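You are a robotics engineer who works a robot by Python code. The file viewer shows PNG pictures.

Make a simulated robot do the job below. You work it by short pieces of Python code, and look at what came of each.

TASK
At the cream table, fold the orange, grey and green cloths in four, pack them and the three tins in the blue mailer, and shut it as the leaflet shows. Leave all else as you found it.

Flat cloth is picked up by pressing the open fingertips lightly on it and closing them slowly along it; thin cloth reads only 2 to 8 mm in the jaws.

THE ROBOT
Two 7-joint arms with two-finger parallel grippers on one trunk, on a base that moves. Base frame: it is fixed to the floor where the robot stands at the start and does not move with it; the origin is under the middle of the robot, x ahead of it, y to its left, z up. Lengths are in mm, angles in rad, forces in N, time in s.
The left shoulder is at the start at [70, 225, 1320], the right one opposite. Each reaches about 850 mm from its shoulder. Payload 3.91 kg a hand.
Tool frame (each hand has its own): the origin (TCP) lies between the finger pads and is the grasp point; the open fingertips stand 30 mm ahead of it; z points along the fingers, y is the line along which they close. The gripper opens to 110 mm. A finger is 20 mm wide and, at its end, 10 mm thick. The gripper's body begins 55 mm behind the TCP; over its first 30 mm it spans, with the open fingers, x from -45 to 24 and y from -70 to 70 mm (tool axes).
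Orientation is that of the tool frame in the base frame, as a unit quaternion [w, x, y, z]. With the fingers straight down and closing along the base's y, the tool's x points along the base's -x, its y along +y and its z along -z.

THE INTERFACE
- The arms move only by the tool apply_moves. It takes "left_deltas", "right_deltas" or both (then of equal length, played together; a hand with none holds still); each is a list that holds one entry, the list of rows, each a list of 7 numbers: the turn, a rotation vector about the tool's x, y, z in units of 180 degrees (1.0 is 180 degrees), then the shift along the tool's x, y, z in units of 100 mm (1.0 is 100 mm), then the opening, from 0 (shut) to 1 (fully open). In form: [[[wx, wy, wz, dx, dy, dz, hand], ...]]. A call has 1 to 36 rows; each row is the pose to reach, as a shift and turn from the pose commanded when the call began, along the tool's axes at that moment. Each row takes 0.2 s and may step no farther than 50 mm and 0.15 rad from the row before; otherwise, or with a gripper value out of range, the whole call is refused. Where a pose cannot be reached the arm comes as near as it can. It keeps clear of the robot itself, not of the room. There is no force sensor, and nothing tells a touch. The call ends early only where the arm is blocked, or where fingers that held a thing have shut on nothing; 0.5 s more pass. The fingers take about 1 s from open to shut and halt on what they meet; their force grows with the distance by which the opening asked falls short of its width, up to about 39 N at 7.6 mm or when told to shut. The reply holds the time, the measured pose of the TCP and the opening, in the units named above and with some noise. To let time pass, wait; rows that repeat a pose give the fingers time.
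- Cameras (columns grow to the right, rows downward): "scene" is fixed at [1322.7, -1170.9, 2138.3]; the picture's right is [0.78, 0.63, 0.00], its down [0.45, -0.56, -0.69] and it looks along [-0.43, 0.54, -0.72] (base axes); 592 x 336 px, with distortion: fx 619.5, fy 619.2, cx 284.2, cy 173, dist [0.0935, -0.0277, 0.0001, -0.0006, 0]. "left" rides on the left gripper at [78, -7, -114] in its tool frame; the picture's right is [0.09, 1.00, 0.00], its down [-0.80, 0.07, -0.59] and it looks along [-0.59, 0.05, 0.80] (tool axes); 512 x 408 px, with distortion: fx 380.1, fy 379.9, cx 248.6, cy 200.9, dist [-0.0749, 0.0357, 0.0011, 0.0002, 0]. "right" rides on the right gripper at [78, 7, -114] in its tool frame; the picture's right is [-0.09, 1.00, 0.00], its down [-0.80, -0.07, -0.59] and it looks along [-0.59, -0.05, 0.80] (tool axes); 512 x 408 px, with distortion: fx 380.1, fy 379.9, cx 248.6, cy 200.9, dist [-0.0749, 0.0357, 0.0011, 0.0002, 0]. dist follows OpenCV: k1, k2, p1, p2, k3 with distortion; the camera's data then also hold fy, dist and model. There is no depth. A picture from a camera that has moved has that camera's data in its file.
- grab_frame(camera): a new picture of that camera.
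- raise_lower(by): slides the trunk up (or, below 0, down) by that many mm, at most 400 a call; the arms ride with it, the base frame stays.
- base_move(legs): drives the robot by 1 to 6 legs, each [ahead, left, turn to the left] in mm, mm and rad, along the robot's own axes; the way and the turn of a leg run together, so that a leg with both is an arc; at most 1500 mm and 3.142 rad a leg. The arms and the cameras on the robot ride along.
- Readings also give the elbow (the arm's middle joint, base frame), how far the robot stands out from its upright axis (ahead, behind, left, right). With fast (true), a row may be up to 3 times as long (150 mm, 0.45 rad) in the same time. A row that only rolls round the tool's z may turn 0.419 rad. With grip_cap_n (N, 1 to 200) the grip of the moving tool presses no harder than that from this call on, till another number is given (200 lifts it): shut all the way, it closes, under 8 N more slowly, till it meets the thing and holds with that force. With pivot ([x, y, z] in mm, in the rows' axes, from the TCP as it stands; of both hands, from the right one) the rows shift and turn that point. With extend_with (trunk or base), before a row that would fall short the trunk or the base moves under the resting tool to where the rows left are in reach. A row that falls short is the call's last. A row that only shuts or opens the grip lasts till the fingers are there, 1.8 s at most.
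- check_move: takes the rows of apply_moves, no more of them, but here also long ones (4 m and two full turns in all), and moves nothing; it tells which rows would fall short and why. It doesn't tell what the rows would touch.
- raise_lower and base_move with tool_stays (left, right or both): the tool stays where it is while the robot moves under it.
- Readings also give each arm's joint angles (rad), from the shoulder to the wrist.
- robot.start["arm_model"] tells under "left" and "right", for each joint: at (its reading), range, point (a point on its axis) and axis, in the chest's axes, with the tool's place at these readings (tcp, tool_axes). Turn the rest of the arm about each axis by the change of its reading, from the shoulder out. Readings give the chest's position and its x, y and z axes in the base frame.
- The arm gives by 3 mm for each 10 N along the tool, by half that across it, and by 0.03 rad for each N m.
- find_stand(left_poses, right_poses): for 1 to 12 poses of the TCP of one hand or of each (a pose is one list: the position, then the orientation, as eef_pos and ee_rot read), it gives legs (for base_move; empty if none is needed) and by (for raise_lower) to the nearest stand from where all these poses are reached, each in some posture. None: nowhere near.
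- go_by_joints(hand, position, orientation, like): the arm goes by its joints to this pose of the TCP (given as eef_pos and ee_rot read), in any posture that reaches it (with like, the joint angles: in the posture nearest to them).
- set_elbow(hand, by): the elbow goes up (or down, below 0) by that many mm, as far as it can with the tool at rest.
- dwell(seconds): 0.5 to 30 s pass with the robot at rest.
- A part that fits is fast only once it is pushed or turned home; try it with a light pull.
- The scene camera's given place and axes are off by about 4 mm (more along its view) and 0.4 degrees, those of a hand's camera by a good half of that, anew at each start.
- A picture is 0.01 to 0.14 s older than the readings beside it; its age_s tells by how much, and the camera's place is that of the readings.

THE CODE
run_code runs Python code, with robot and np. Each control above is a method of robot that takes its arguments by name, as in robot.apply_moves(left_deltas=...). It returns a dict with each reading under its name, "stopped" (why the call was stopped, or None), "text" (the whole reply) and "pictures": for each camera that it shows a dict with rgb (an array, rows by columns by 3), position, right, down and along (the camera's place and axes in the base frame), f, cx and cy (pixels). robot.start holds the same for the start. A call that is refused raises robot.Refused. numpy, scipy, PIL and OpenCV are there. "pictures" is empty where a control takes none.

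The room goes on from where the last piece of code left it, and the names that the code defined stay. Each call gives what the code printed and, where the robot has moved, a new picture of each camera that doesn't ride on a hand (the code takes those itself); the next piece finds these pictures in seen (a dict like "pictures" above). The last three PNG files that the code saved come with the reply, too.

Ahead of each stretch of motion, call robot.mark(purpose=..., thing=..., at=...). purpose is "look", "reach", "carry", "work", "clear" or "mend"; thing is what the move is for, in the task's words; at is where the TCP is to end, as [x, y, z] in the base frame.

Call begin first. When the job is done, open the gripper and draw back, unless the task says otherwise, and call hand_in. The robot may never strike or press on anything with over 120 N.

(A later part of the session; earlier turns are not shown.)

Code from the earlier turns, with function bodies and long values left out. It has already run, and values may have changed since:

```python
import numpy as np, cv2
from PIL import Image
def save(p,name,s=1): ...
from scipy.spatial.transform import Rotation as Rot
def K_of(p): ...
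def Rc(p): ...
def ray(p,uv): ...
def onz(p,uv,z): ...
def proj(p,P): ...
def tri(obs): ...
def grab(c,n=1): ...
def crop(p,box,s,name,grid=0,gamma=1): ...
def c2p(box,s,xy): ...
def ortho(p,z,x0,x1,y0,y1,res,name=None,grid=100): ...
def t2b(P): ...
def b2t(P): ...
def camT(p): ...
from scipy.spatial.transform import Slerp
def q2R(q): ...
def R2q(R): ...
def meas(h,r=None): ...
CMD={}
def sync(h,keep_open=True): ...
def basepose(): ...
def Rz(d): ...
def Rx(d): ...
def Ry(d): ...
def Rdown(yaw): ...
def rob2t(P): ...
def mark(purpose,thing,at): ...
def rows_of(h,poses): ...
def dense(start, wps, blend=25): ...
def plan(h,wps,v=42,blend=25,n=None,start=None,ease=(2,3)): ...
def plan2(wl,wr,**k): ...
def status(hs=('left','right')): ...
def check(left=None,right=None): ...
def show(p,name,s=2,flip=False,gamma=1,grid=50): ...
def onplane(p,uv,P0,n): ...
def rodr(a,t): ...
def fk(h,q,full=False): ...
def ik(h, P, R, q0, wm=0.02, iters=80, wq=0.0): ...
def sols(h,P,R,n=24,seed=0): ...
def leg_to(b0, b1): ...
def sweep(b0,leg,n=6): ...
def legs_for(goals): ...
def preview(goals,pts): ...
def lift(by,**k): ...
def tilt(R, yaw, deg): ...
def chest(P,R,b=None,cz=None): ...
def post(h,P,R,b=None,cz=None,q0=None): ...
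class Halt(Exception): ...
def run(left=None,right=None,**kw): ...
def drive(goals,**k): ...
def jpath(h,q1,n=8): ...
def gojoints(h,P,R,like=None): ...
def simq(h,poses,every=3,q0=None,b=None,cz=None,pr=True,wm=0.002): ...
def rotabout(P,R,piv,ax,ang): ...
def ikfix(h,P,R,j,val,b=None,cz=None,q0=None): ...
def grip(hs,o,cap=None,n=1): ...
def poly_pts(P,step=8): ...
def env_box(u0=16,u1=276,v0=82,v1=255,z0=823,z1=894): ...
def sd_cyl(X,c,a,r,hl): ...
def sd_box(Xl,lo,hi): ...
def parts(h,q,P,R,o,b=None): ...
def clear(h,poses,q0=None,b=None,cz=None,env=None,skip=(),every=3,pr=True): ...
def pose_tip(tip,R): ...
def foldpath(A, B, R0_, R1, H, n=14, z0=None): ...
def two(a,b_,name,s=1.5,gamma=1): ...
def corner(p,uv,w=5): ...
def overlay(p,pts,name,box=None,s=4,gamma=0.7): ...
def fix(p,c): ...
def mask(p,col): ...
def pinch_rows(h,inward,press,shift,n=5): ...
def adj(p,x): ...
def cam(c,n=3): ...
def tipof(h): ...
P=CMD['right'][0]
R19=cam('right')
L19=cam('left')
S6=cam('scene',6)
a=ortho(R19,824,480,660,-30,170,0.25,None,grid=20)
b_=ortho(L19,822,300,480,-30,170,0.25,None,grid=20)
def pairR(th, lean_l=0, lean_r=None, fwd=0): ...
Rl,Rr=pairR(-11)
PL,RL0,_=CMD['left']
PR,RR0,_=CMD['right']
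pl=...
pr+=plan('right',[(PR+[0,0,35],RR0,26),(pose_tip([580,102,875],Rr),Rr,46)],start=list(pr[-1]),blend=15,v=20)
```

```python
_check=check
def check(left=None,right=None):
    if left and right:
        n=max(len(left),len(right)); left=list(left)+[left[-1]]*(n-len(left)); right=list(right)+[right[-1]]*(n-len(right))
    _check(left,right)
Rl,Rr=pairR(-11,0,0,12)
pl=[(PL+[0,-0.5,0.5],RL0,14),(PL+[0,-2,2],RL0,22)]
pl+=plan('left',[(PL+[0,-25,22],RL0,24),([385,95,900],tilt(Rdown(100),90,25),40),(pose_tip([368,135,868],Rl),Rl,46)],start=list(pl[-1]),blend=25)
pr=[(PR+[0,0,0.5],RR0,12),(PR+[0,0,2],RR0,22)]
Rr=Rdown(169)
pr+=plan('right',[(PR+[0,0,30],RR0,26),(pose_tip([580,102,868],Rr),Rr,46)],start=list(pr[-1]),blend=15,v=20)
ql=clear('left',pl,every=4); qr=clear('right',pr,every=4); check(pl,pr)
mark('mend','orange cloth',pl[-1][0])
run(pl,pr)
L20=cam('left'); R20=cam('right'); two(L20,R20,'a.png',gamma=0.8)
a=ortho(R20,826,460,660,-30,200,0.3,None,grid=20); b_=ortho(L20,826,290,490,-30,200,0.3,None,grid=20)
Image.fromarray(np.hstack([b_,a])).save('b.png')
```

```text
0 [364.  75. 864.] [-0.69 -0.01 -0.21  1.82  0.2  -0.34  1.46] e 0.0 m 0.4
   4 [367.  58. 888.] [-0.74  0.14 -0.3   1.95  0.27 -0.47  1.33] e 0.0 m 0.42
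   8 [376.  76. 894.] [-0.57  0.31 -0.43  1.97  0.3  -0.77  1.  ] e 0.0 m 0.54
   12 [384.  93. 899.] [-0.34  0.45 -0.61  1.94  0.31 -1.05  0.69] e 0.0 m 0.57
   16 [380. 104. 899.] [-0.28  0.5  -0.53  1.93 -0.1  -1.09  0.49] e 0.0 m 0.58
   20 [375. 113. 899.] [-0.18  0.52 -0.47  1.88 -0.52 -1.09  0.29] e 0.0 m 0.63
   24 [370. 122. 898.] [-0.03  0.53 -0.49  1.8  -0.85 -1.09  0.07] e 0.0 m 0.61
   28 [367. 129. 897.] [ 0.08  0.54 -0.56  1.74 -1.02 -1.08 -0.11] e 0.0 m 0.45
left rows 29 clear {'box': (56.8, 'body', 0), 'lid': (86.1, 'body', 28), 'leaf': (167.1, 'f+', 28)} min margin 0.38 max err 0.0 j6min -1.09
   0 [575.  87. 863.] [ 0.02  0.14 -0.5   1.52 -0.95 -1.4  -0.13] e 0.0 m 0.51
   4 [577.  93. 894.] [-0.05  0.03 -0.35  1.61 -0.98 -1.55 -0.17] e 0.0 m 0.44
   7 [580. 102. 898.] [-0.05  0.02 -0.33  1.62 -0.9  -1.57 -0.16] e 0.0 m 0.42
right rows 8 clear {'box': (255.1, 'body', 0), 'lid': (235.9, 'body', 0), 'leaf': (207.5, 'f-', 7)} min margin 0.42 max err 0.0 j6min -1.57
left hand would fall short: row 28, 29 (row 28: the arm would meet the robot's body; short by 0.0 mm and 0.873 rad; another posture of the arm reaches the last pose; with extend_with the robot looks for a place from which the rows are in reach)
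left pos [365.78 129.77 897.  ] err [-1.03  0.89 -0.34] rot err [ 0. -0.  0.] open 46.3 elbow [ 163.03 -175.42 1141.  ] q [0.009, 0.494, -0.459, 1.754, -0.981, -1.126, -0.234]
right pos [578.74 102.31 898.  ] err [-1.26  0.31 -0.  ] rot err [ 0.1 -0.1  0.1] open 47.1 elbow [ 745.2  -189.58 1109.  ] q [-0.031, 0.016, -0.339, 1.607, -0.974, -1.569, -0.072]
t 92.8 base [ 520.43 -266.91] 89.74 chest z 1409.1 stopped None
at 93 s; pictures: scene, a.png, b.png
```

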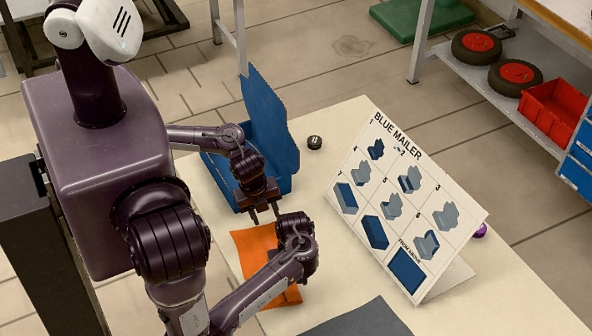

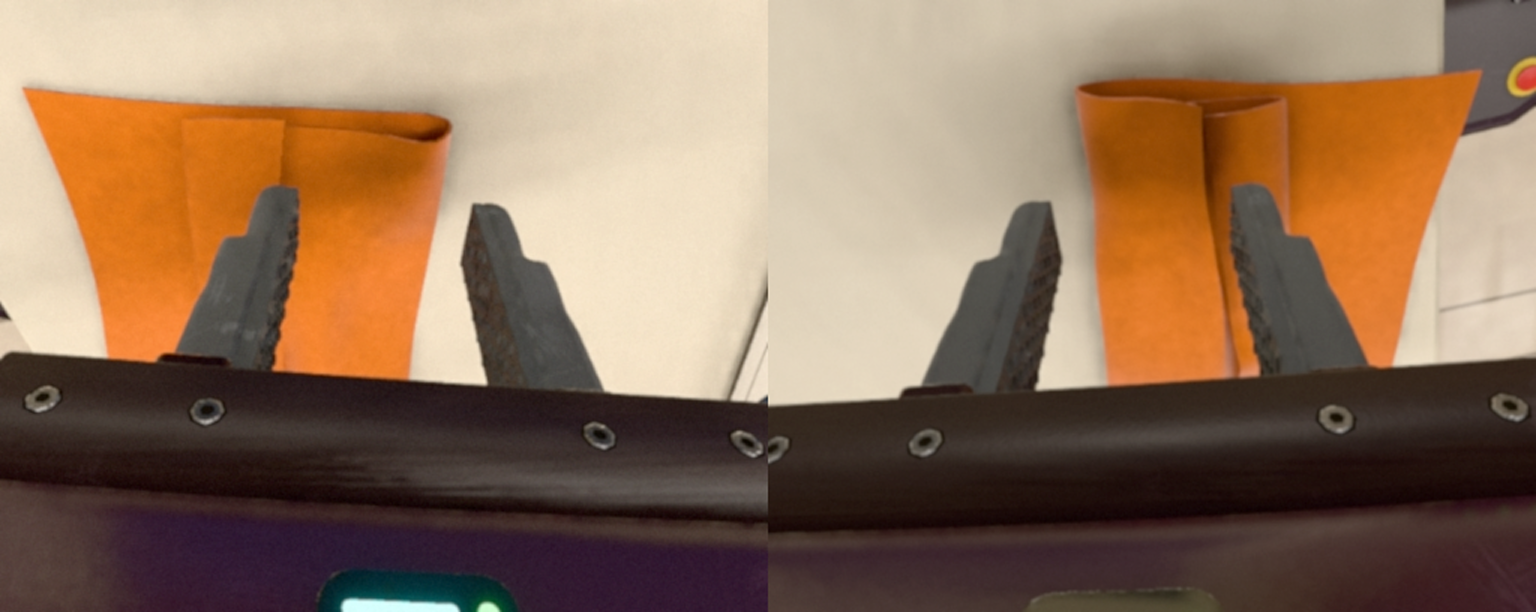

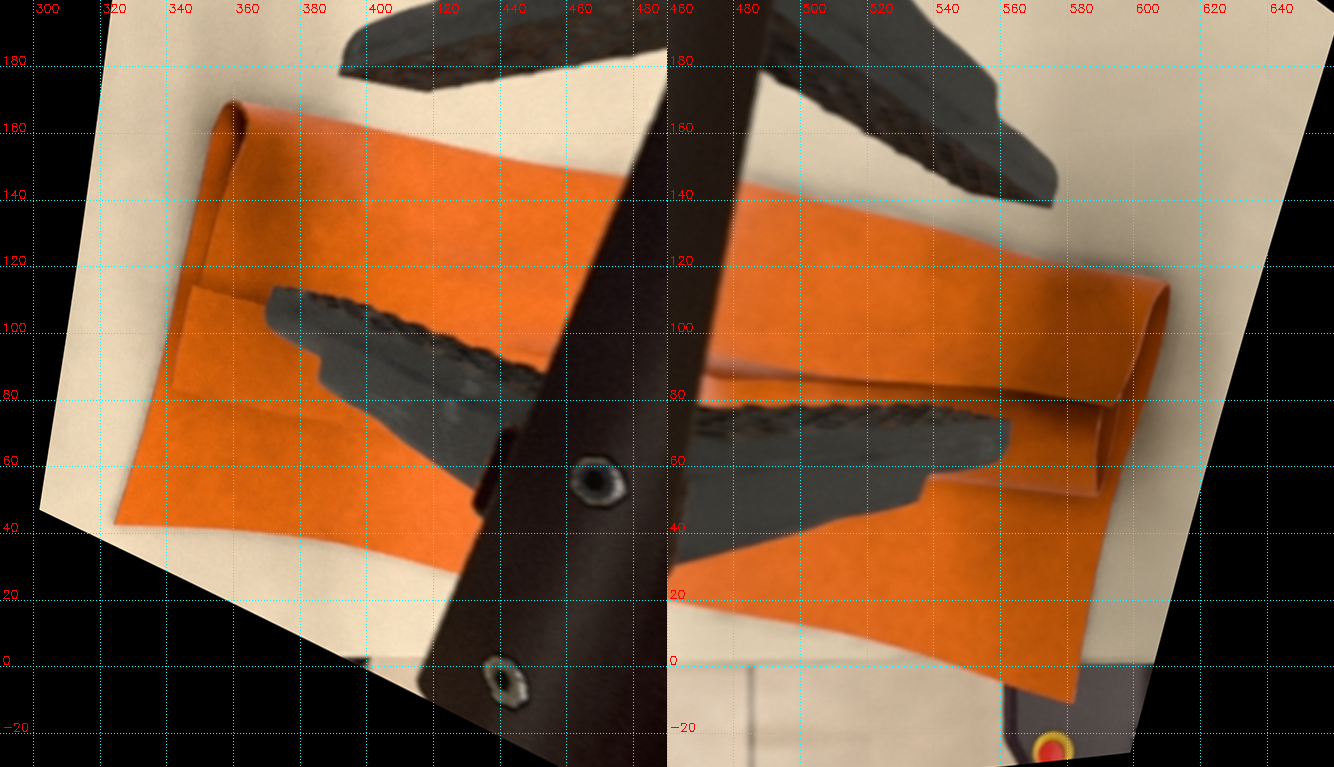

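```python
def check(left=None,right=None,pr=True):
    if left and right:
        n=max(len(left),len(right)); left=list(left)+[left[-1]]*(n-len(left)); right=list(right)+[right[-1]]*(n-len(right))
    a={}
    for h,P in (('left',left),('right',right)):
        if P:
            if len(P)>36: P=[P[int(i)] for i in np.linspace(0,len(P)-1,36)]
            a[h+'_deltas']=[rows_of(h,P)]
    t=robot.check_move(**a)['text']
    if pr: print(t)
    return 'every row is in reach' in t
def close_rows(P,R,o,step=6.5,hold=3):
    n=int(np.ceil(o/step)); rows=[(P-[0,0,0.06*i],R,o*(1-i/n)) for i in range(1,n+1)]
    return rows+[(rows[-1][0]-[0,0,0.03*(i+1)],R,0) for i in range(hold)]
Rl,Rr=pairR(-12)
Al=np.array([378,144.5,820.3]); Ar=np.array([582,105,820.3])
pl,pr=plan2([(pose_tip(Al+[0,0,18],Rl),Rl,46),(pose_tip(Al,Rl),Rl,46)],[(pose_tip(Ar+[0,0,18],Rr),Rr,38),(pose_tip(Ar,Rr),Rr,38)],v=16,blend=6)
clear('left',pl,every=3);clear('right',pr,every=3)
if check(pl,pr):
    mark('mend','orange cloth',pr[-1][0])
    run(pl,pr)
    L21=cam('left'); R21=cam('right'); two(L21,R21,'a.png',gamma=0.8)
```

```text
0 [368. 131. 894.] [ 0.03  0.45 -0.45  1.71 -1.03 -1.15 -0.22] e 0.0 m 0.44
   3 [376. 142. 873.] [ 0.14  0.27 -0.36  1.46 -1.24 -1.26 -0.21] e 0.0 m 0.23
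   6 [378. 144. 850.] [ 0.17  0.27 -0.41  1.36 -1.13 -1.23 -0.29] e 0.0 m 0.33
left rows 7 clear {'box': (54.3, 'cam', 6), 'lid': (60.6, 'j6', 4), 'leaf': (149.0, 'f+', 6)} min margin 0.23 max err 0.0 j6min -1.27
   0 [580. 102. 894.] [-0.03  0.03 -0.34  1.59 -0.96 -1.55 -0.09] e 0.0 m 0.43
   3 [582. 105. 867.] [ 0.01  0.1  -0.43  1.51 -0.87 -1.44 -0.07] e 0.0 m 0.5
   6 [582. 105. 850.] [ 0.04  0.14 -0.49  1.46 -0.81 -1.37 -0.08] e 0.0 m 0.54
right rows 7 clear {'box': (252.1, 'body', 6), 'lid': (240.4, 'body', 0), 'leaf': (193.5, 'body', 6)} min margin 0.43 max err 0.0 j6min -1.55
every row is in reach
left pos [377.76 146.02 852.2 ] err [-0.24  1.52  1.9 ] rot err [-0.1 -0.1  0. ] open 46.0 elbow [ 220.64 -123.15 1128.  ] q [0.192, 0.286, -0.424, 1.36, -1.176, -1.203, -0.239]
right pos [581.27 106.19 854.5 ] err [-0.73  1.19  4.2 ] rot err [-0.4 -0.2  0.1] open 38.2 elbow [ 773.51 -164.76 1112.  ] q [0.054, 0.119, -0.478, 1.457, -0.866, -1.396, -0.037]
t 95.1 base [ 520.43 -266.91] 89.74 chest z 1409.3 stopped None
at 95 s; pictures: scene, a.png
```

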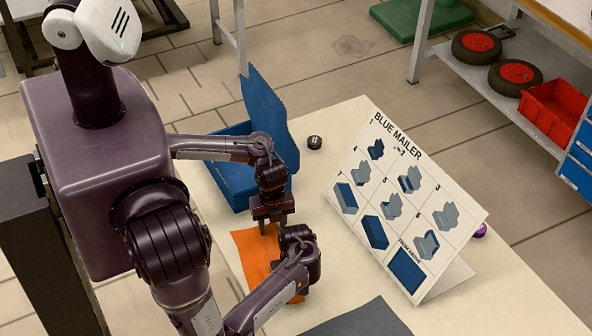

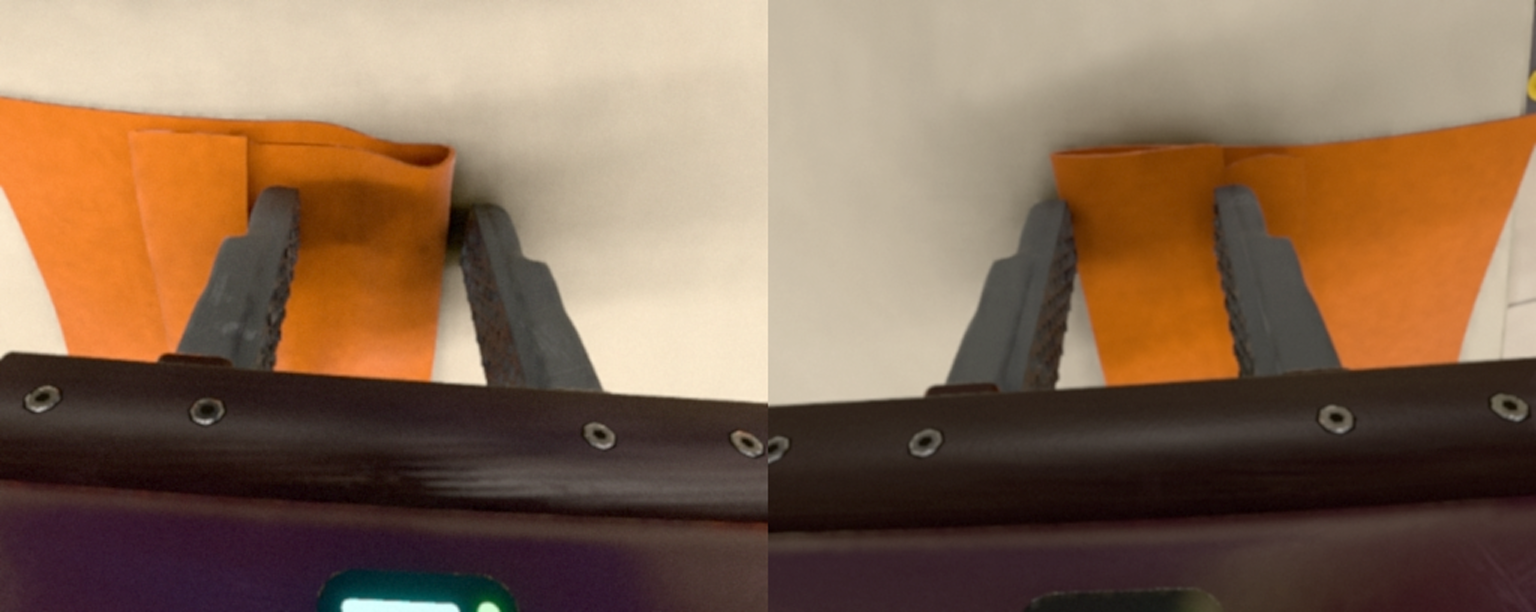

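```python
n_=Rz(-12)@[0,1,0]
Rr2=tilt(Rr,-102,4); Pr2=pose_tip(Ar+[0,0,-0.8],Rr2)
Pl2=CMD['left'][0]-[0,0,1.0]
pr=[(Pr2,Rr2,38),(Pr2-[0,0,0.05],Rr2,38)]+close_rows(Pr2,Rr2,38,step=5.5,hold=4)
pl=[(Pl2,Rl,46),(Pl2-[0,0,0.05],Rl,46)]+close_rows(Pl2,Rl,46,step=6.6,hold=4)
mark('work','orange cloth',Pr2)
run(pl,pr)
L22=cam('left'); R22=cam('right'); two(L22,R22,'a.png',gamma=0.8)
```

```text
left pos [378.39 146.09 854.5 ] err [0.39 1.59 5.74] rot err [ 0.  -0.2 -0. ] open 6.0 elbow [ 221.14 -121.83 1128.  ] q [0.194, 0.283, -0.421, 1.361, -1.183, -1.204, -0.236]
right pos [580.35 107.75 853.9 ] err [-2.09  0.7   5.01] rot err [-0.2  0.2  0.1] open 5.5 elbow [ 751.26 -161.63 1111.  ] q [0.061, 0.038, -0.368, 1.391, -0.937, -1.445, -0.075]
t 103.0 base [ 520.43 -266.91] 89.74 chest z 1409.3 stopped None
at 103 s; pictures: scene, a.png
```

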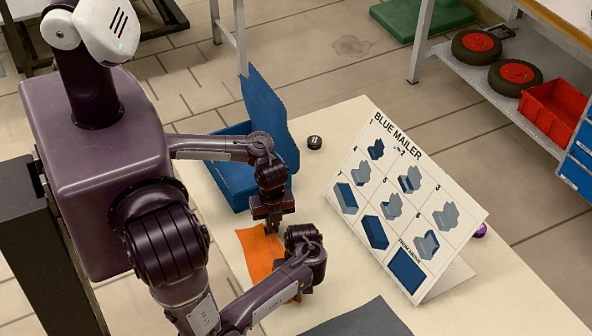

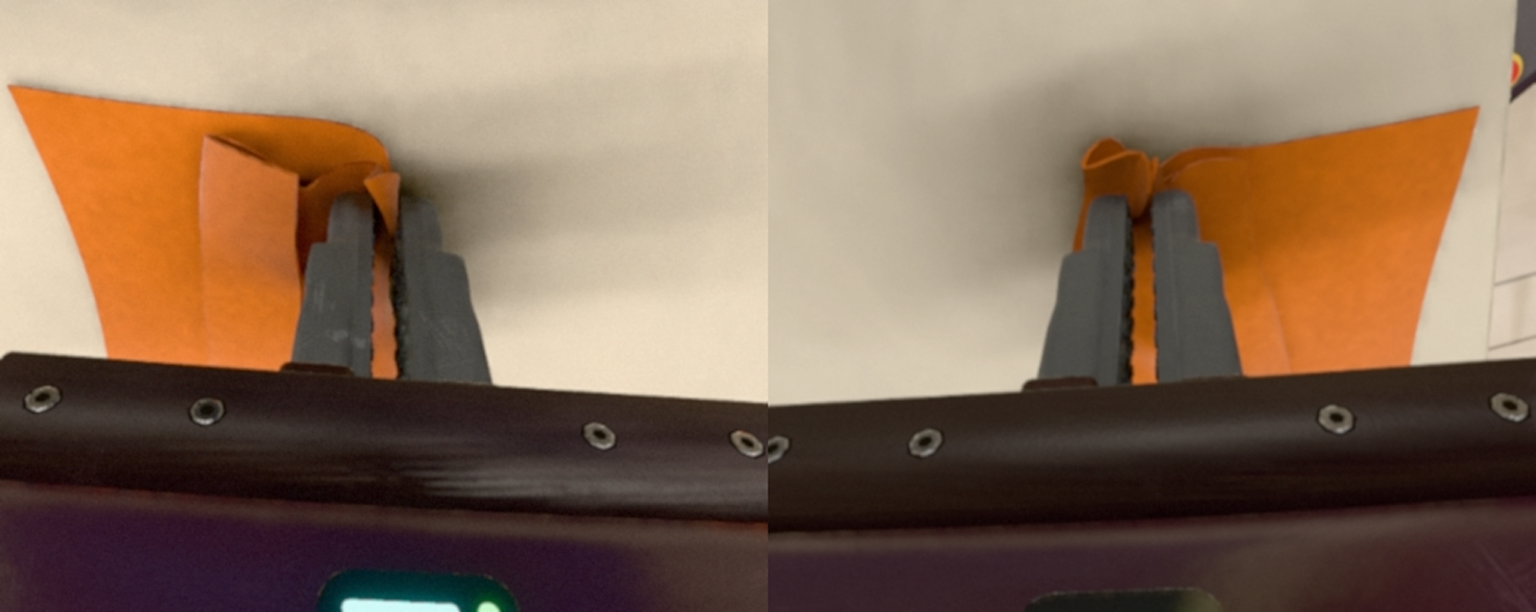

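```python
mark('work','orange cloth',[590,130,985])
_lift=lift
def lift(by,**k):
    r=_lift(by,**k)
    if r['stopped']: raise Halt(r['stopped'])
lift(34)
Rl,Rr=pairR(-5,0,0,15)
Tl=np.array([385,165,962.]); Tr=Tl+Rz(-5)@[206,0,0]
pl,pr=plan2([(pose_tip(Tl,Rl),Rl,0)],[(pose_tip(Tr,Rr),Rr,0)],v=20)
clear('left',pl,every=3);clear('right',pr,every=3)
if check(pl,pr):
    run(pl,pr)
    L23=cam('left'); R23=cam('right'); two(L23,R23,'a.png',gamma=0.8)
    S7=cam('scene',4); crop(S7,(205,160,365,320),6,'b.png',gamma=0.8)
```

```text
left pos [377.62 146.07 882.6 ] err [0. 0. 0.] rot err [0. 0. 0.] open 2.9 elbow [ 217.5  -123.47 1163.  ] q [0.192, 0.298, -0.445, 1.363, -1.159, -1.185, -0.237]
right pos [581.81 108.41 883.1 ] err [0. 0. 0.] rot err [0. 0. 0.] open 1.8 elbow [ 757.96 -161.9  1145.  ] q [0.063, 0.061, -0.394, 1.395, -0.932, -1.424, -0.056]
t 104.2 base [ 520.39 -266.82] 89.74 chest z 1443.1 stopped None
   0 [378. 147. 890.] [ 0.18  0.29 -0.44  1.38 -1.16 -1.2  -0.23] e 0.0 m 0.3
   3 [381. 152. 941.] [ 0.1   0.29 -0.34  1.61 -1.22 -1.28 -0.13] e 0.0 m 0.24
   6 [384. 157. 986.] [ 0.03  0.24 -0.26  1.79 -1.24 -1.37 -0.12] e 0.0 m 0.23
   7 [384. 157. 991.] [ 0.01  0.23 -0.24  1.81 -1.23 -1.38 -0.13] e 0.0 m 0.24
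left rows 8 clear {'box': (84.3, 'body', 0), 'lid': (65.9, 'j6', 0), 'leaf': (172.6, 'f+', 0)} min margin 0.22 max err 0.0 j6min -1.38
   0 [582. 110. 890.] [ 0.06  0.07 -0.39  1.42 -0.93 -1.43 -0.06] e 0.0 m 0.47
   3 [586. 125. 941.] [ 0.02  0.13 -0.43  1.64 -0.93 -1.47 -0.06] e 0.0 m 0.53
   6 [589. 138. 986.] [ 0.03  0.2  -0.48  1.8  -0.9  -1.49 -0.07] e 0.0 m 0.51
   7 [590. 139. 991.] [ 0.03  0.21 -0.49  1.82 -0.89 -1.5  -0.08] e 0.0 m 0.51
right rows 8 clear {'box': (258.4, 'body', 0), 'lid': (236.5, 'body', 5), 'leaf': (206.0, 'body', 0)} min margin 0.47 max err 0.0 j6min -1.5
every row is in reach
left pos [384.47 155.96 990.8 ] err [ 0.15 -1.31 -0.18] rot err [-0.  -0.   0.3] open 2.9 elbow [ 229.73 -174.99 1151.  ] q [0.005, 0.241, -0.234, 1.824, -1.239, -1.374, -0.122]
right pos [589.52 138.53 990.2 ] err [-0.02 -0.78 -0.78] rot err [-0.  -0.1 -0.1] open 1.8 elbow [ 800.23 -168.08 1149.  ] q [0.044, 0.211, -0.499, 1.815, -0.958, -1.503, 0.0]
t 106.3 base [ 520.43 -266.91] 89.74 chest z 1443.0 stopped None
at 107 s; pictures: scene, a.png, b.png
```

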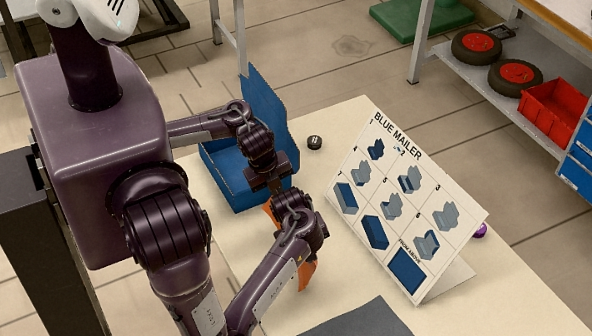

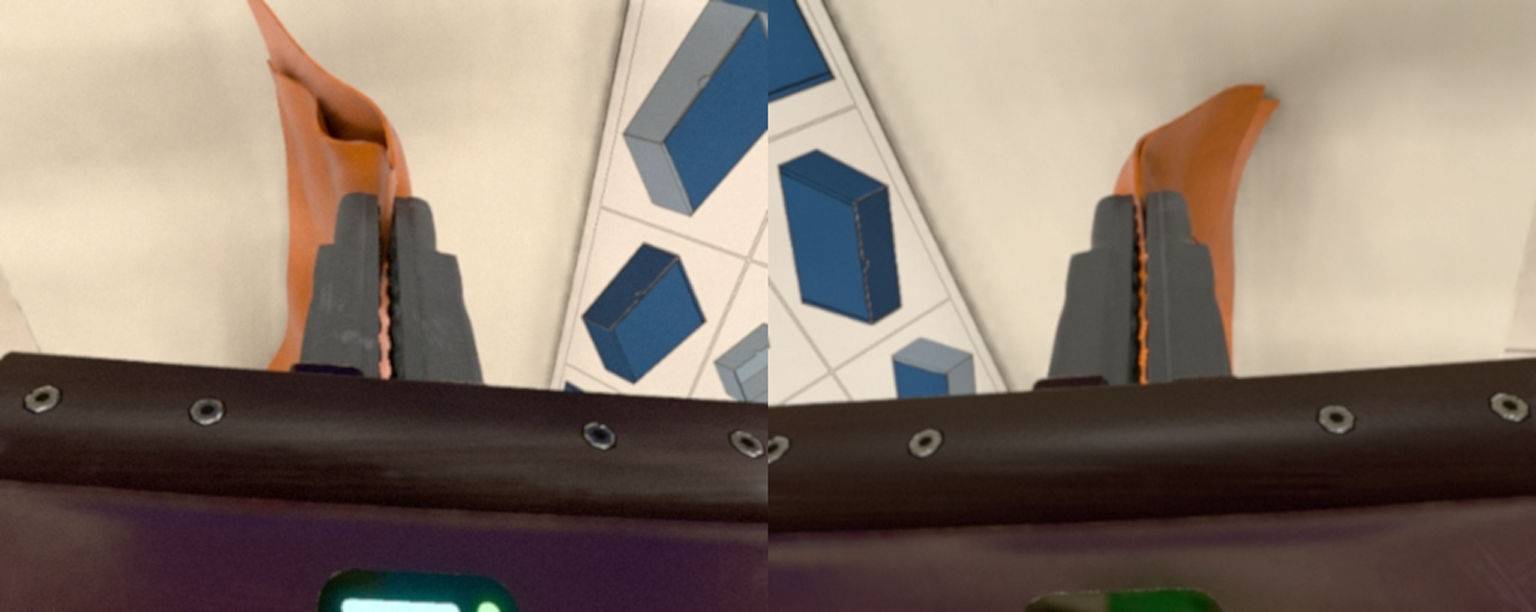

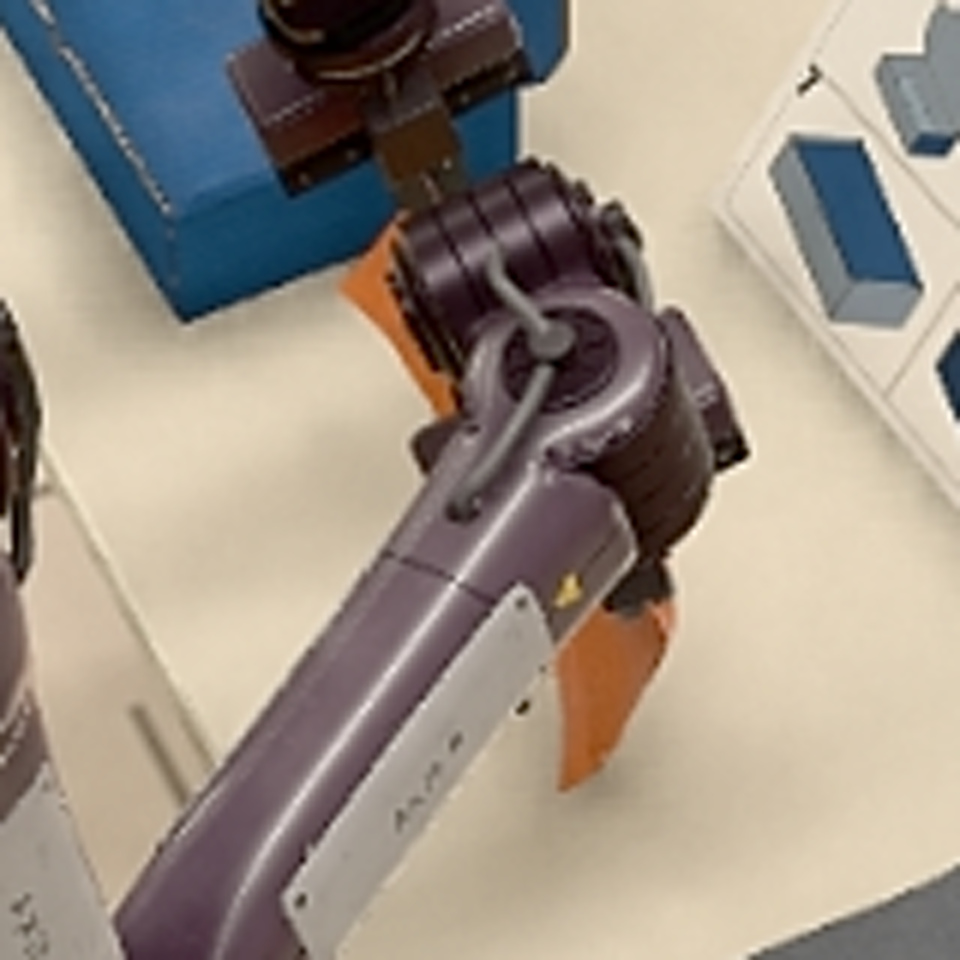

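```python
L23=cam('left',8); R23=cam('right',8)
crop(L23,(150,0,300,160),6,'a.png',grid=10,gamma=0.8)
crop(R23,(215,40,365,200),6,'b.png',grid=10,gamma=0.8)
print(tri([(R23,(329,57)),(S7,c2p((205,160),6,(562,792)))]),tri([(R23,(340,67)),(S7,c2p((205,160),6,(562,792)))]))
print(tri([(L23,(179,41)),(S7,c2p((205,160),6,(340,288)))]),tri([(L23,(160,-10)),(S7,c2p((205,160),6,(340,288)))]))
```

```text
(array([586.24, 120.09, 832.06]), array([5., 5.])) (array([580.76, 117.39, 828.13]), array([0.1, 0.1]))
(array([352.86, 134.5 , 900.58]), array([6.4, 6.4])) (array([334.61, 135.6 , 878.03]), array([0.1, 0.1]))
at 107 s; pictures: a.png, b.png
```

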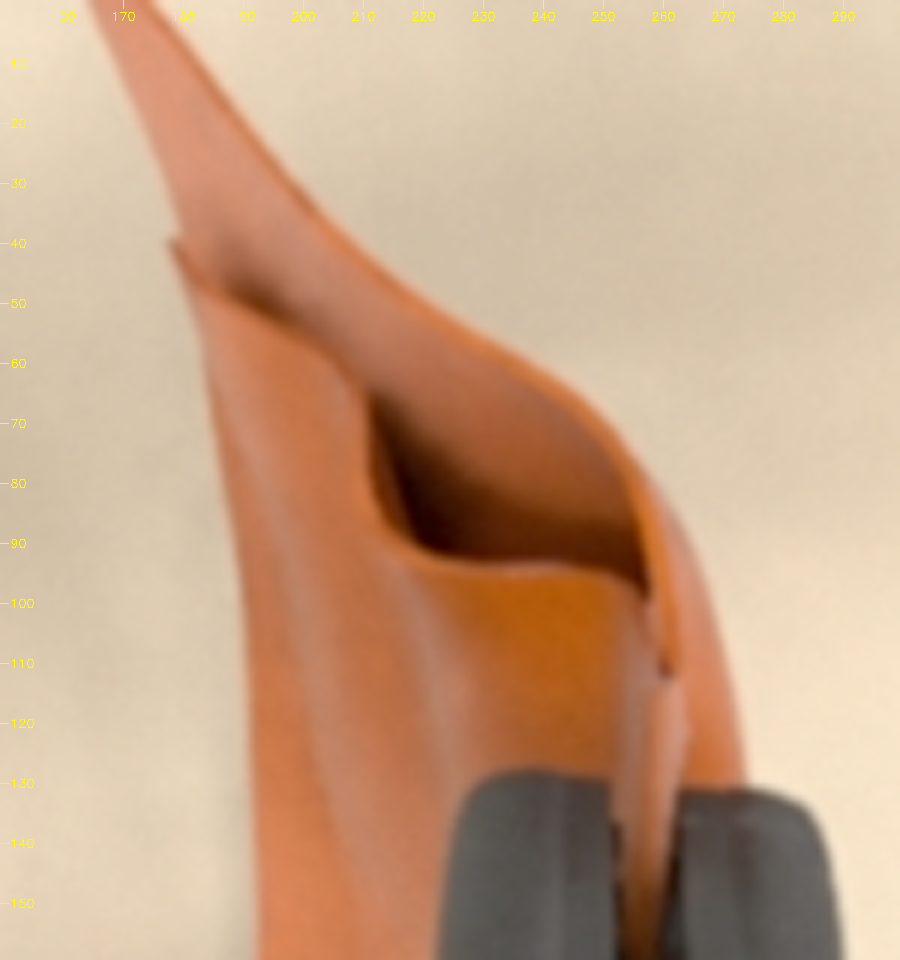

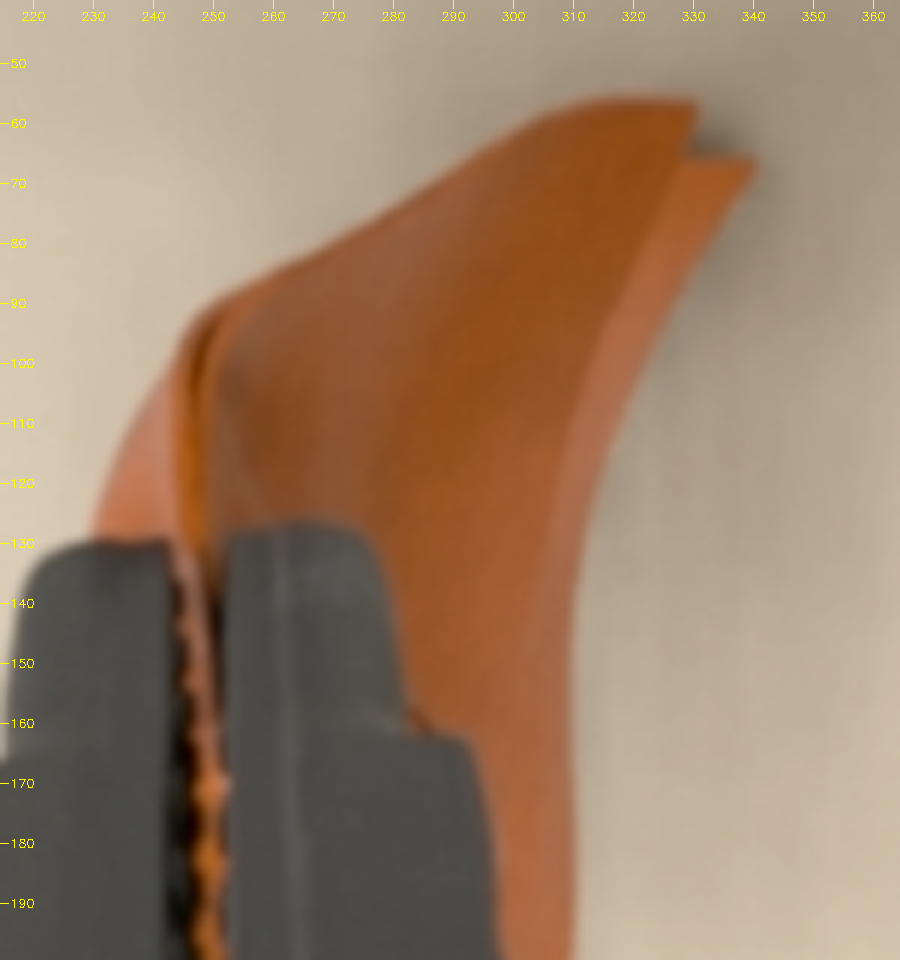

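```python
def surf(h,q,P,R,o,b=None):
    F,pts=parts(h,q,P,R,o,b)
    b_=basepose() if b is None else np.array([b[0],b[1],np.radians(b[2])])
    axs=fk(h,q,True)[3]@Rz(np.degrees(b_[2])).T
    out=[]
    def cyl(c,a,r,hl,m=3):
        e1=np.cross(a,[0.3,0.5,0.81]);e1/=np.linalg.norm(e1);e2=np.cross(a,e1)
        for t in np.linspace(-hl,hl,m):
            for an in np.linspace(0,2*np.pi,14,endpoint=False): out.append(c+a*t+r*(np.cos(an)*e1+np.sin(an)*e2))
    fa=pts[4]-pts[3];L=np.linalg.norm(fa)
    cyl((pts[3]+pts[4])/2,fa/L,45,L/2,8);cyl(pts[4],axs[4],42,55);cyl(pts[5],axs[5],42,52);cyl(P-R[:,2]*145,R[:,2],43,40)
    w=max(62,o/2+16); sg=-1 if h=='left' else 1
    for lo,hi in [((-45,-w,-115),(24,w,-55)),((30,sg*7-18,-140),(100,sg*7+18,-98)),((-10,-o/2-13,-55),(10,o/2+13,30))]:
        g=np.array(np.meshgrid(*[np.linspace(a,c,4) for a,c in zip(lo,hi)])).reshape(3,-1).T; out+=list(P+g@R.T)
    return np.array(out),F
def clear2(pl,pr,ql=None,qr=None,b=None,cz=None,every=4,env=None,pr_=True):
    n=max(len(pl),len(pr)); pl=list(pl)+[pl[-1]]*(n-len(pl)); pr=list(pr)+[pr[-1]]*(n-len(pr))
    a=clear('left',pl,q0=ql,b=b,cz=cz,every=every,env=env,pr=pr_); c=clear('right',pr,q0=qr,b=b,cz=cz,every=every,env=env,pr=pr_)
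    Ql=simq('left',pl,q0=ql,b=b,cz=cz,pr=False);Qr=simq('right',pr,q0=qr,b=b,cz=cz,pr=False); best=(1e9,)
    for i in range(n):
        X,_=surf('left',Ql[i][0],*pl[i],b); F,_=parts('right',Qr[i][0],*pr[i],b)
        for k,f in F.items():
            d=f(X).min()
            if d<best[0]: best=(round(float(d),1),k,i)
    cr=lambda Q:round(min([q[5]+0.5*min(abs(q[6]),0.8)**2 for q,e,m in Q]),2)
    print('arm-arm',best,'camera index',cr(Ql),cr(Qr))
    return a,c
def pairW(c,th,sep,z,lean=0,fwd=0,o=None,dz=(0,0),dn=(0,0)):
    Rl,Rr=pairR(th,lean,lean,fwd); e=Rz(th)@[1,0,0]; n=Rz(th)@[0,1,0]; c=np.array([c[0],c[1],z],float)
    return (pose_tip(c-e*sep/2+[0,0,dz[0]]+n*dn[0],Rl),Rl,o),(pose_tip(c+e*sep/2+[0,0,dz[1]]+n*dn[1],Rr),Rr,o)
def planP(W,v=30,blend=15,start=None,**k):
    # both hands on one clock, so that the gap between them keeps
    start=start or (CMD['left'],CMD['right'])
    Ws=[[list(start[0]),list(start[1])]]
    for w in W: Ws.append([[np.array(x[0],float),x[1],x[2] if x[2] is not None else Ws[-1][i][2]] for i,x in enumerate(w)])
    L=[max(max(np.linalg.norm(b[i][0]-a[i][0]),Rot.from_matrix(a[i][1].T@b[i][1]).magnitude()*300) for i in (0,1))+1e-3 for a,b in zip(Ws,Ws[1:])]
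    s=np.r_[0,np.cumsum(L)]; N=400; t=np.linspace(0,s[-1],N); k_=int(min(blend/(s[-1]/N),N//3)) if len(W)>1 else 0
    def sm(A):
        if k_==0: return A
        B=np.r_[2*A[0]-A[k_:0:-1],A,2*A[-1]-A[-2:-k_-2:-1]]; ker=np.ones(2*k_+1)/(2*k_+1)
        return np.array([np.convolve(B[:,i],ker,'valid') for i in range(B.shape[1])]).T
    prof=lambda n:np.array([min(1,(i+1)/2.5,(n-i)/3.5) for i in range(n)])
    n=1
    while prof(n).sum()*min(v,42)<s[-1]: n+=1
    u=np.cumsum(prof(n))/prof(n).sum()*(N-1); out=[]
    for i in (0,1):
        P=sm(np.array([np.interp(t,s,[w[i][0][j] for w in Ws]) for j in range(3)]).T); O=np.interp(t,s,[w[i][2] for w in Ws])
        Q=Slerp(s,Rot.from_matrix([w[i][1] for w in Ws]))(np.clip(t,0,s[-1])).as_quat()
        for j in range(1,N):
            if Q[j]@Q[j-1]<0: Q[j]*=-1
        Rs=Slerp(np.arange(N),Rot.from_quat(sm(Q)))(np.clip(u,0,N-1)).as_matrix()
        out.append([(np.array([np.interp(x,np.arange(N),P[:,j]) for j in range(3)]),R,float(np.interp(x,np.arange(N),O))) for x,R in zip(u,Rs)])
    return out
for th1 in [45,60]:
    print('=====',th1)
    C=np.array([500,170.]); n=(Rz(th1)@[0,1,0])[:2]
    W=[pairW((500,150),th1*0.4,206,968,0,10),pairW(C-n*70,th1*0.8,206,966,0,5),pairW(C-n*62,th1,206,950,0,0),pairW(C-n*20,th1,206,895,0,0),pairW(C+n*25,th1,206,855,0,0),pairW(C+n*50,th1,206,835,0,-10)]
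    pl,pr=planP(W); ql,qr=clear2(pl,pr,every=6); check(pl,pr)
    th2=th1-90
    W2=[pairW(C+n*55,th1,206,880,0,0,30),pairW(C,(th1+th2)/2,170,885,5,0,46),pairW(C,th2,100,860,10,0,46),pairW(C,th2,100,822,10,0,46),pairW(C,th2,100,965,10,10,0),pairW(C,0,100,965,10,15,0)]
    p2,r2=planP(W2,start=(pl[-1],pr[-1])); clear2(p2,r2,ql,qr,every=6)
```

```text
===== 45
   0 [386. 153. 992.] [-0.01  0.2  -0.22  1.82 -1.22 -1.42 -0.13] e 0.0 m 0.25
   6 [439.  82. 997.] [-0.19  0.05 -0.34  1.94 -0.85 -1.71  0.11] e 0.0 m 0.3
   12 [438.  86. 921.] [-0.15  0.08 -0.35  1.7  -0.65 -1.53  0.23] e 0.0 m 0.48
   17 [388. 136. 865.] [ 0.04 -0.02 -0.02  1.31 -0.79 -1.43  0.02] e 0.0 m 0.38
left rows 18 clear {'box': (54.5, 'body', 17), 'lid': (46.7, 'j6', 17), 'leaf': (147.9, 'body', 17)} min margin 0.25 max err 0.0 j6min -1.74
   0 [590. 143. 992.] [ 0.04  0.19 -0.45  1.8  -0.98 -1.5  -0.06] e 0.0 m 0.48
   6 [619. 178. 997.] [ 0.08 -0.15 -0.    1.63 -1.22 -1.66 -0.85] e 0.0 m 0.25
   12 [584. 232. 921.] [ 0.4  -0.   -0.36  1.07 -0.9  -1.39 -1.14] e 0.0 m 0.4
   17 [534. 282. 865.] [ 0.71 -0.3  -0.39  0.35  0.01 -1.27 -1.9 ] e 25.7 m 0.11
right rows 18 clear {'box': (187.6, 'body', 17), 'lid': (135.9, 'body', 17), 'leaf': (40.9, 'body', 17)} min margin 0.11 max err 25.7 j6min -1.73
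arm-arm (90.0, 'j6', 9) camera index -1.71 -1.49
right hand would fall short: row 17, 18 (row 17: the arm is stretched; short by 7.0 mm and 0.035 rad; the last pose is in reach with the trunk moved by -150.0 mm; with extend_with the robot looks for a place from which the rows are in reach)
   0 [388. 136. 875.] [ 0.01 -0.01 -0.05  1.37 -0.78 -1.44  0.05] e 0.0 m 0.39
   6 [402. 155. 913.] [ 0.04  0.05 -0.16  1.47 -0.92 -1.45 -0.14] e 0.0 m 0.45
   12 [427. 182. 907.] [ 0.22  0.03 -0.19  1.25 -1.1  -1.36 -0.53] e 0.0 m 0.36
   18 [461. 209. 877.] [ 0.49  0.02 -0.39  0.83 -1.05 -1.16 -1.02] e 0.0 m 0.42
   24 [457. 204. 993.] [ 0.26 -0.33  0.26  1.37 -1.4  -1.71 -1.1 ] e 0.0 m 0.06
   30 [447. 172. 994.] [-0.05 -0.07 -0.11  1.75 -0.92 -1.43 -0.73] e 0.0 m 0.33
   33 [445. 162. 994.] [-0.1   0.04 -0.22  1.82 -0.76 -1.38 -0.59] e 0.0 m 0.44
left rows 34 clear {'box': (60.6, 'body', 0), 'lid': (12.9, 'j5', 18), 'leaf': (88.3, 'cam', 19)} min margin 0.0 max err 0.3 j6min -1.71
   0 [534. 282. 875.] [ 0.77 -0.31 -0.35  0.25  0.01 -1.2  -1.91] e 7.8 m 0.09
   6 [564. 220. 913.] [ 0.22 -0.15 -0.34  1.2   0.13 -1.46 -1.69] e 0.0 m 0.25
   12 [573. 158. 907.] [-0.03 -0.15 -0.34  1.47  0.37 -1.41 -1.37] e 0.0 m 0.25
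   18 [539. 131. 877.] [-0.14 -0.24 -0.37  1.43  0.53 -1.18 -0.97] e 0.0 m 0.16
   24 [536. 129. 993.] [ 0.08  0.14 -0.94  1.76  0.91 -1.52 -0.81] e 0.0 m 0.49
   30 [551. 155. 994.] [-0.11  0.01 -0.56  1.81  0.41 -1.4  -1.3 ] e 0.0 m 0.41
   33 [555. 162. 994.] [-0.13 -0.05 -0.45  1.81  0.26 -1.4  -1.44] e 0.0 m 0.35
right rows 34 clear {'box': (190.1, 'body', 0), 'lid': (137.6, 'body', 0), 'leaf': (46.5, 'f-', 0)} min margin 0.09 max err 7.8 j6min -1.52
arm-arm (32.5, 'body', 28) camera index -1.48 -1.2
===== 60
   0 [386. 153. 991.] [-0.01  0.21 -0.23  1.82 -1.21 -1.42 -0.13] e 0.0 m 0.25
   6 [428.  92. 997.] [-0.17  0.09 -0.34  1.94 -0.84 -1.69  0.13] e 0.0 m 0.31
   12 [496.  54. 970.] [-0.18  0.04 -0.52  1.84 -0.52 -1.68  0.51] e 0.0 m 0.33
   18 [405. 106. 868.] [-0.1  -0.01 -0.1   1.47 -0.69 -1.39  0.26] e 0.0 m 0.39
   19 [401. 108. 865.] [-0.09 -0.03 -0.05  1.44 -0.72 -1.39  0.23] e 0.0 m 0.37
left rows 20 clear {'box': (62.1, 'body', 19), 'lid': (76.0, 'j6', 19), 'leaf': (175.8, 'body', 19)} min margin 0.25 max err 0.0 j6min -1.76
   0 [590. 143. 991.] [ 0.04  0.19 -0.46  1.8  -0.98 -1.49 -0.06] e 0.0 m 0.48
   6 [605. 192. 997.] [ 0.14 -0.11 -0.07  1.57 -1.23 -1.6  -0.78] e 0.0 m 0.23
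   12 [599. 232. 970.] [ 0.36 -0.09 -0.13  1.22 -1.11 -1.61 -1.36] e 0.0 m 0.31
   18 [508. 284. 868.] [ 0.71 -0.33 -0.45  0.33  0.01 -1.23 -2.1 ] e 28.5 m 0.07
   19 [504. 287. 865.] [ 0.71 -0.33 -0.47  0.33  0.01 -1.25 -2.09] e 38.8 m 0.07
right rows 20 clear {'box': (155.0, 'body', 19), 'lid': (100.1, 'body', 19), 'leaf': (39.9, 'f-', 19)} min margin 0.05 max err 38.8 j6min -1.7
arm-arm (82.5, 'j6', 9) camera index -1.7 -1.49
right hand would fall short: row 18, 19, 20 (row 18: the arm would meet the robot's body; short by 6.0 mm and 0.017 rad; the last pose is in reach with the trunk moved by -100.0 mm; with extend_with the robot looks for a place from which the rows are in reach)
   0 [401. 108. 875.] [-0.1  -0.01 -0.09  1.49 -0.7  -1.41  0.26] e 0.0 m 0.39
   6 [409. 130. 913.] [-0.05  0.06 -0.2   1.57 -0.83 -1.45  0.08] e 0.0 m 0.46
   12 [427. 163. 907.] [ 0.13  0.05 -0.2   1.36 -1.06 -1.36 -0.31] e 0.0 m 0.4
   18 [452. 198. 871.] [ 0.4   0.06 -0.38  0.94 -1.03 -1.13 -0.78] e 0.0 m 0.44
   24 [449. 190. 994.] [ 0.15 -0.26  0.15  1.51 -1.4  -1.6  -0.77] e 0.0 m 0.07
   30 [445. 162. 994.] [-0.06  0.07 -0.23  1.81 -0.89 -1.36 -0.45] e 0.0 m 0.47
left rows 31 clear {'box': (68.0, 'body', 0), 'lid': (16.4, 'cam', 19), 'leaf': (106.1, 'f+', 18)} min margin 0.0 max err 0.0 j6min -1.6
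   0 [504. 287. 875.] [ 0.72 -0.34 -0.44  0.33  0.01 -1.23 -2.11] e 25.6 m 0.06
   6 [549. 234. 913.] [ 0.29 -0.18 -0.34  1.1   0.07 -1.45 -1.88] e 0.0 m 0.23
   12 [573. 177. 907.] [ 0.04 -0.17 -0.3   1.39  0.29 -1.43 -1.57] e 0.0 m 0.23
   18 [548. 142. 871.] [-0.1  -0.26 -0.28  1.38  0.43 -1.21 -1.21] e 0.0 m 0.14
   24 [546. 141. 994.] [-0.03  0.07 -0.72  1.8   0.68 -1.47 -1.08] e 0.0 m 0.48
   30 [555. 162. 994.] [-0.13 -0.05 -0.45  1.81  0.29 -1.4  -1.46] e 0.0 m 0.35
right rows 31 clear {'box': (158.4, 'body', 0), 'lid': (102.9, 'body', 0), 'leaf': (41.3, 'f-', 0)} min margin 0.06 max err 25.6 j6min -1.49
arm-arm (37.1, 'body', 26) camera index -1.45 -1.17
at 107 s; pictures: scene
```

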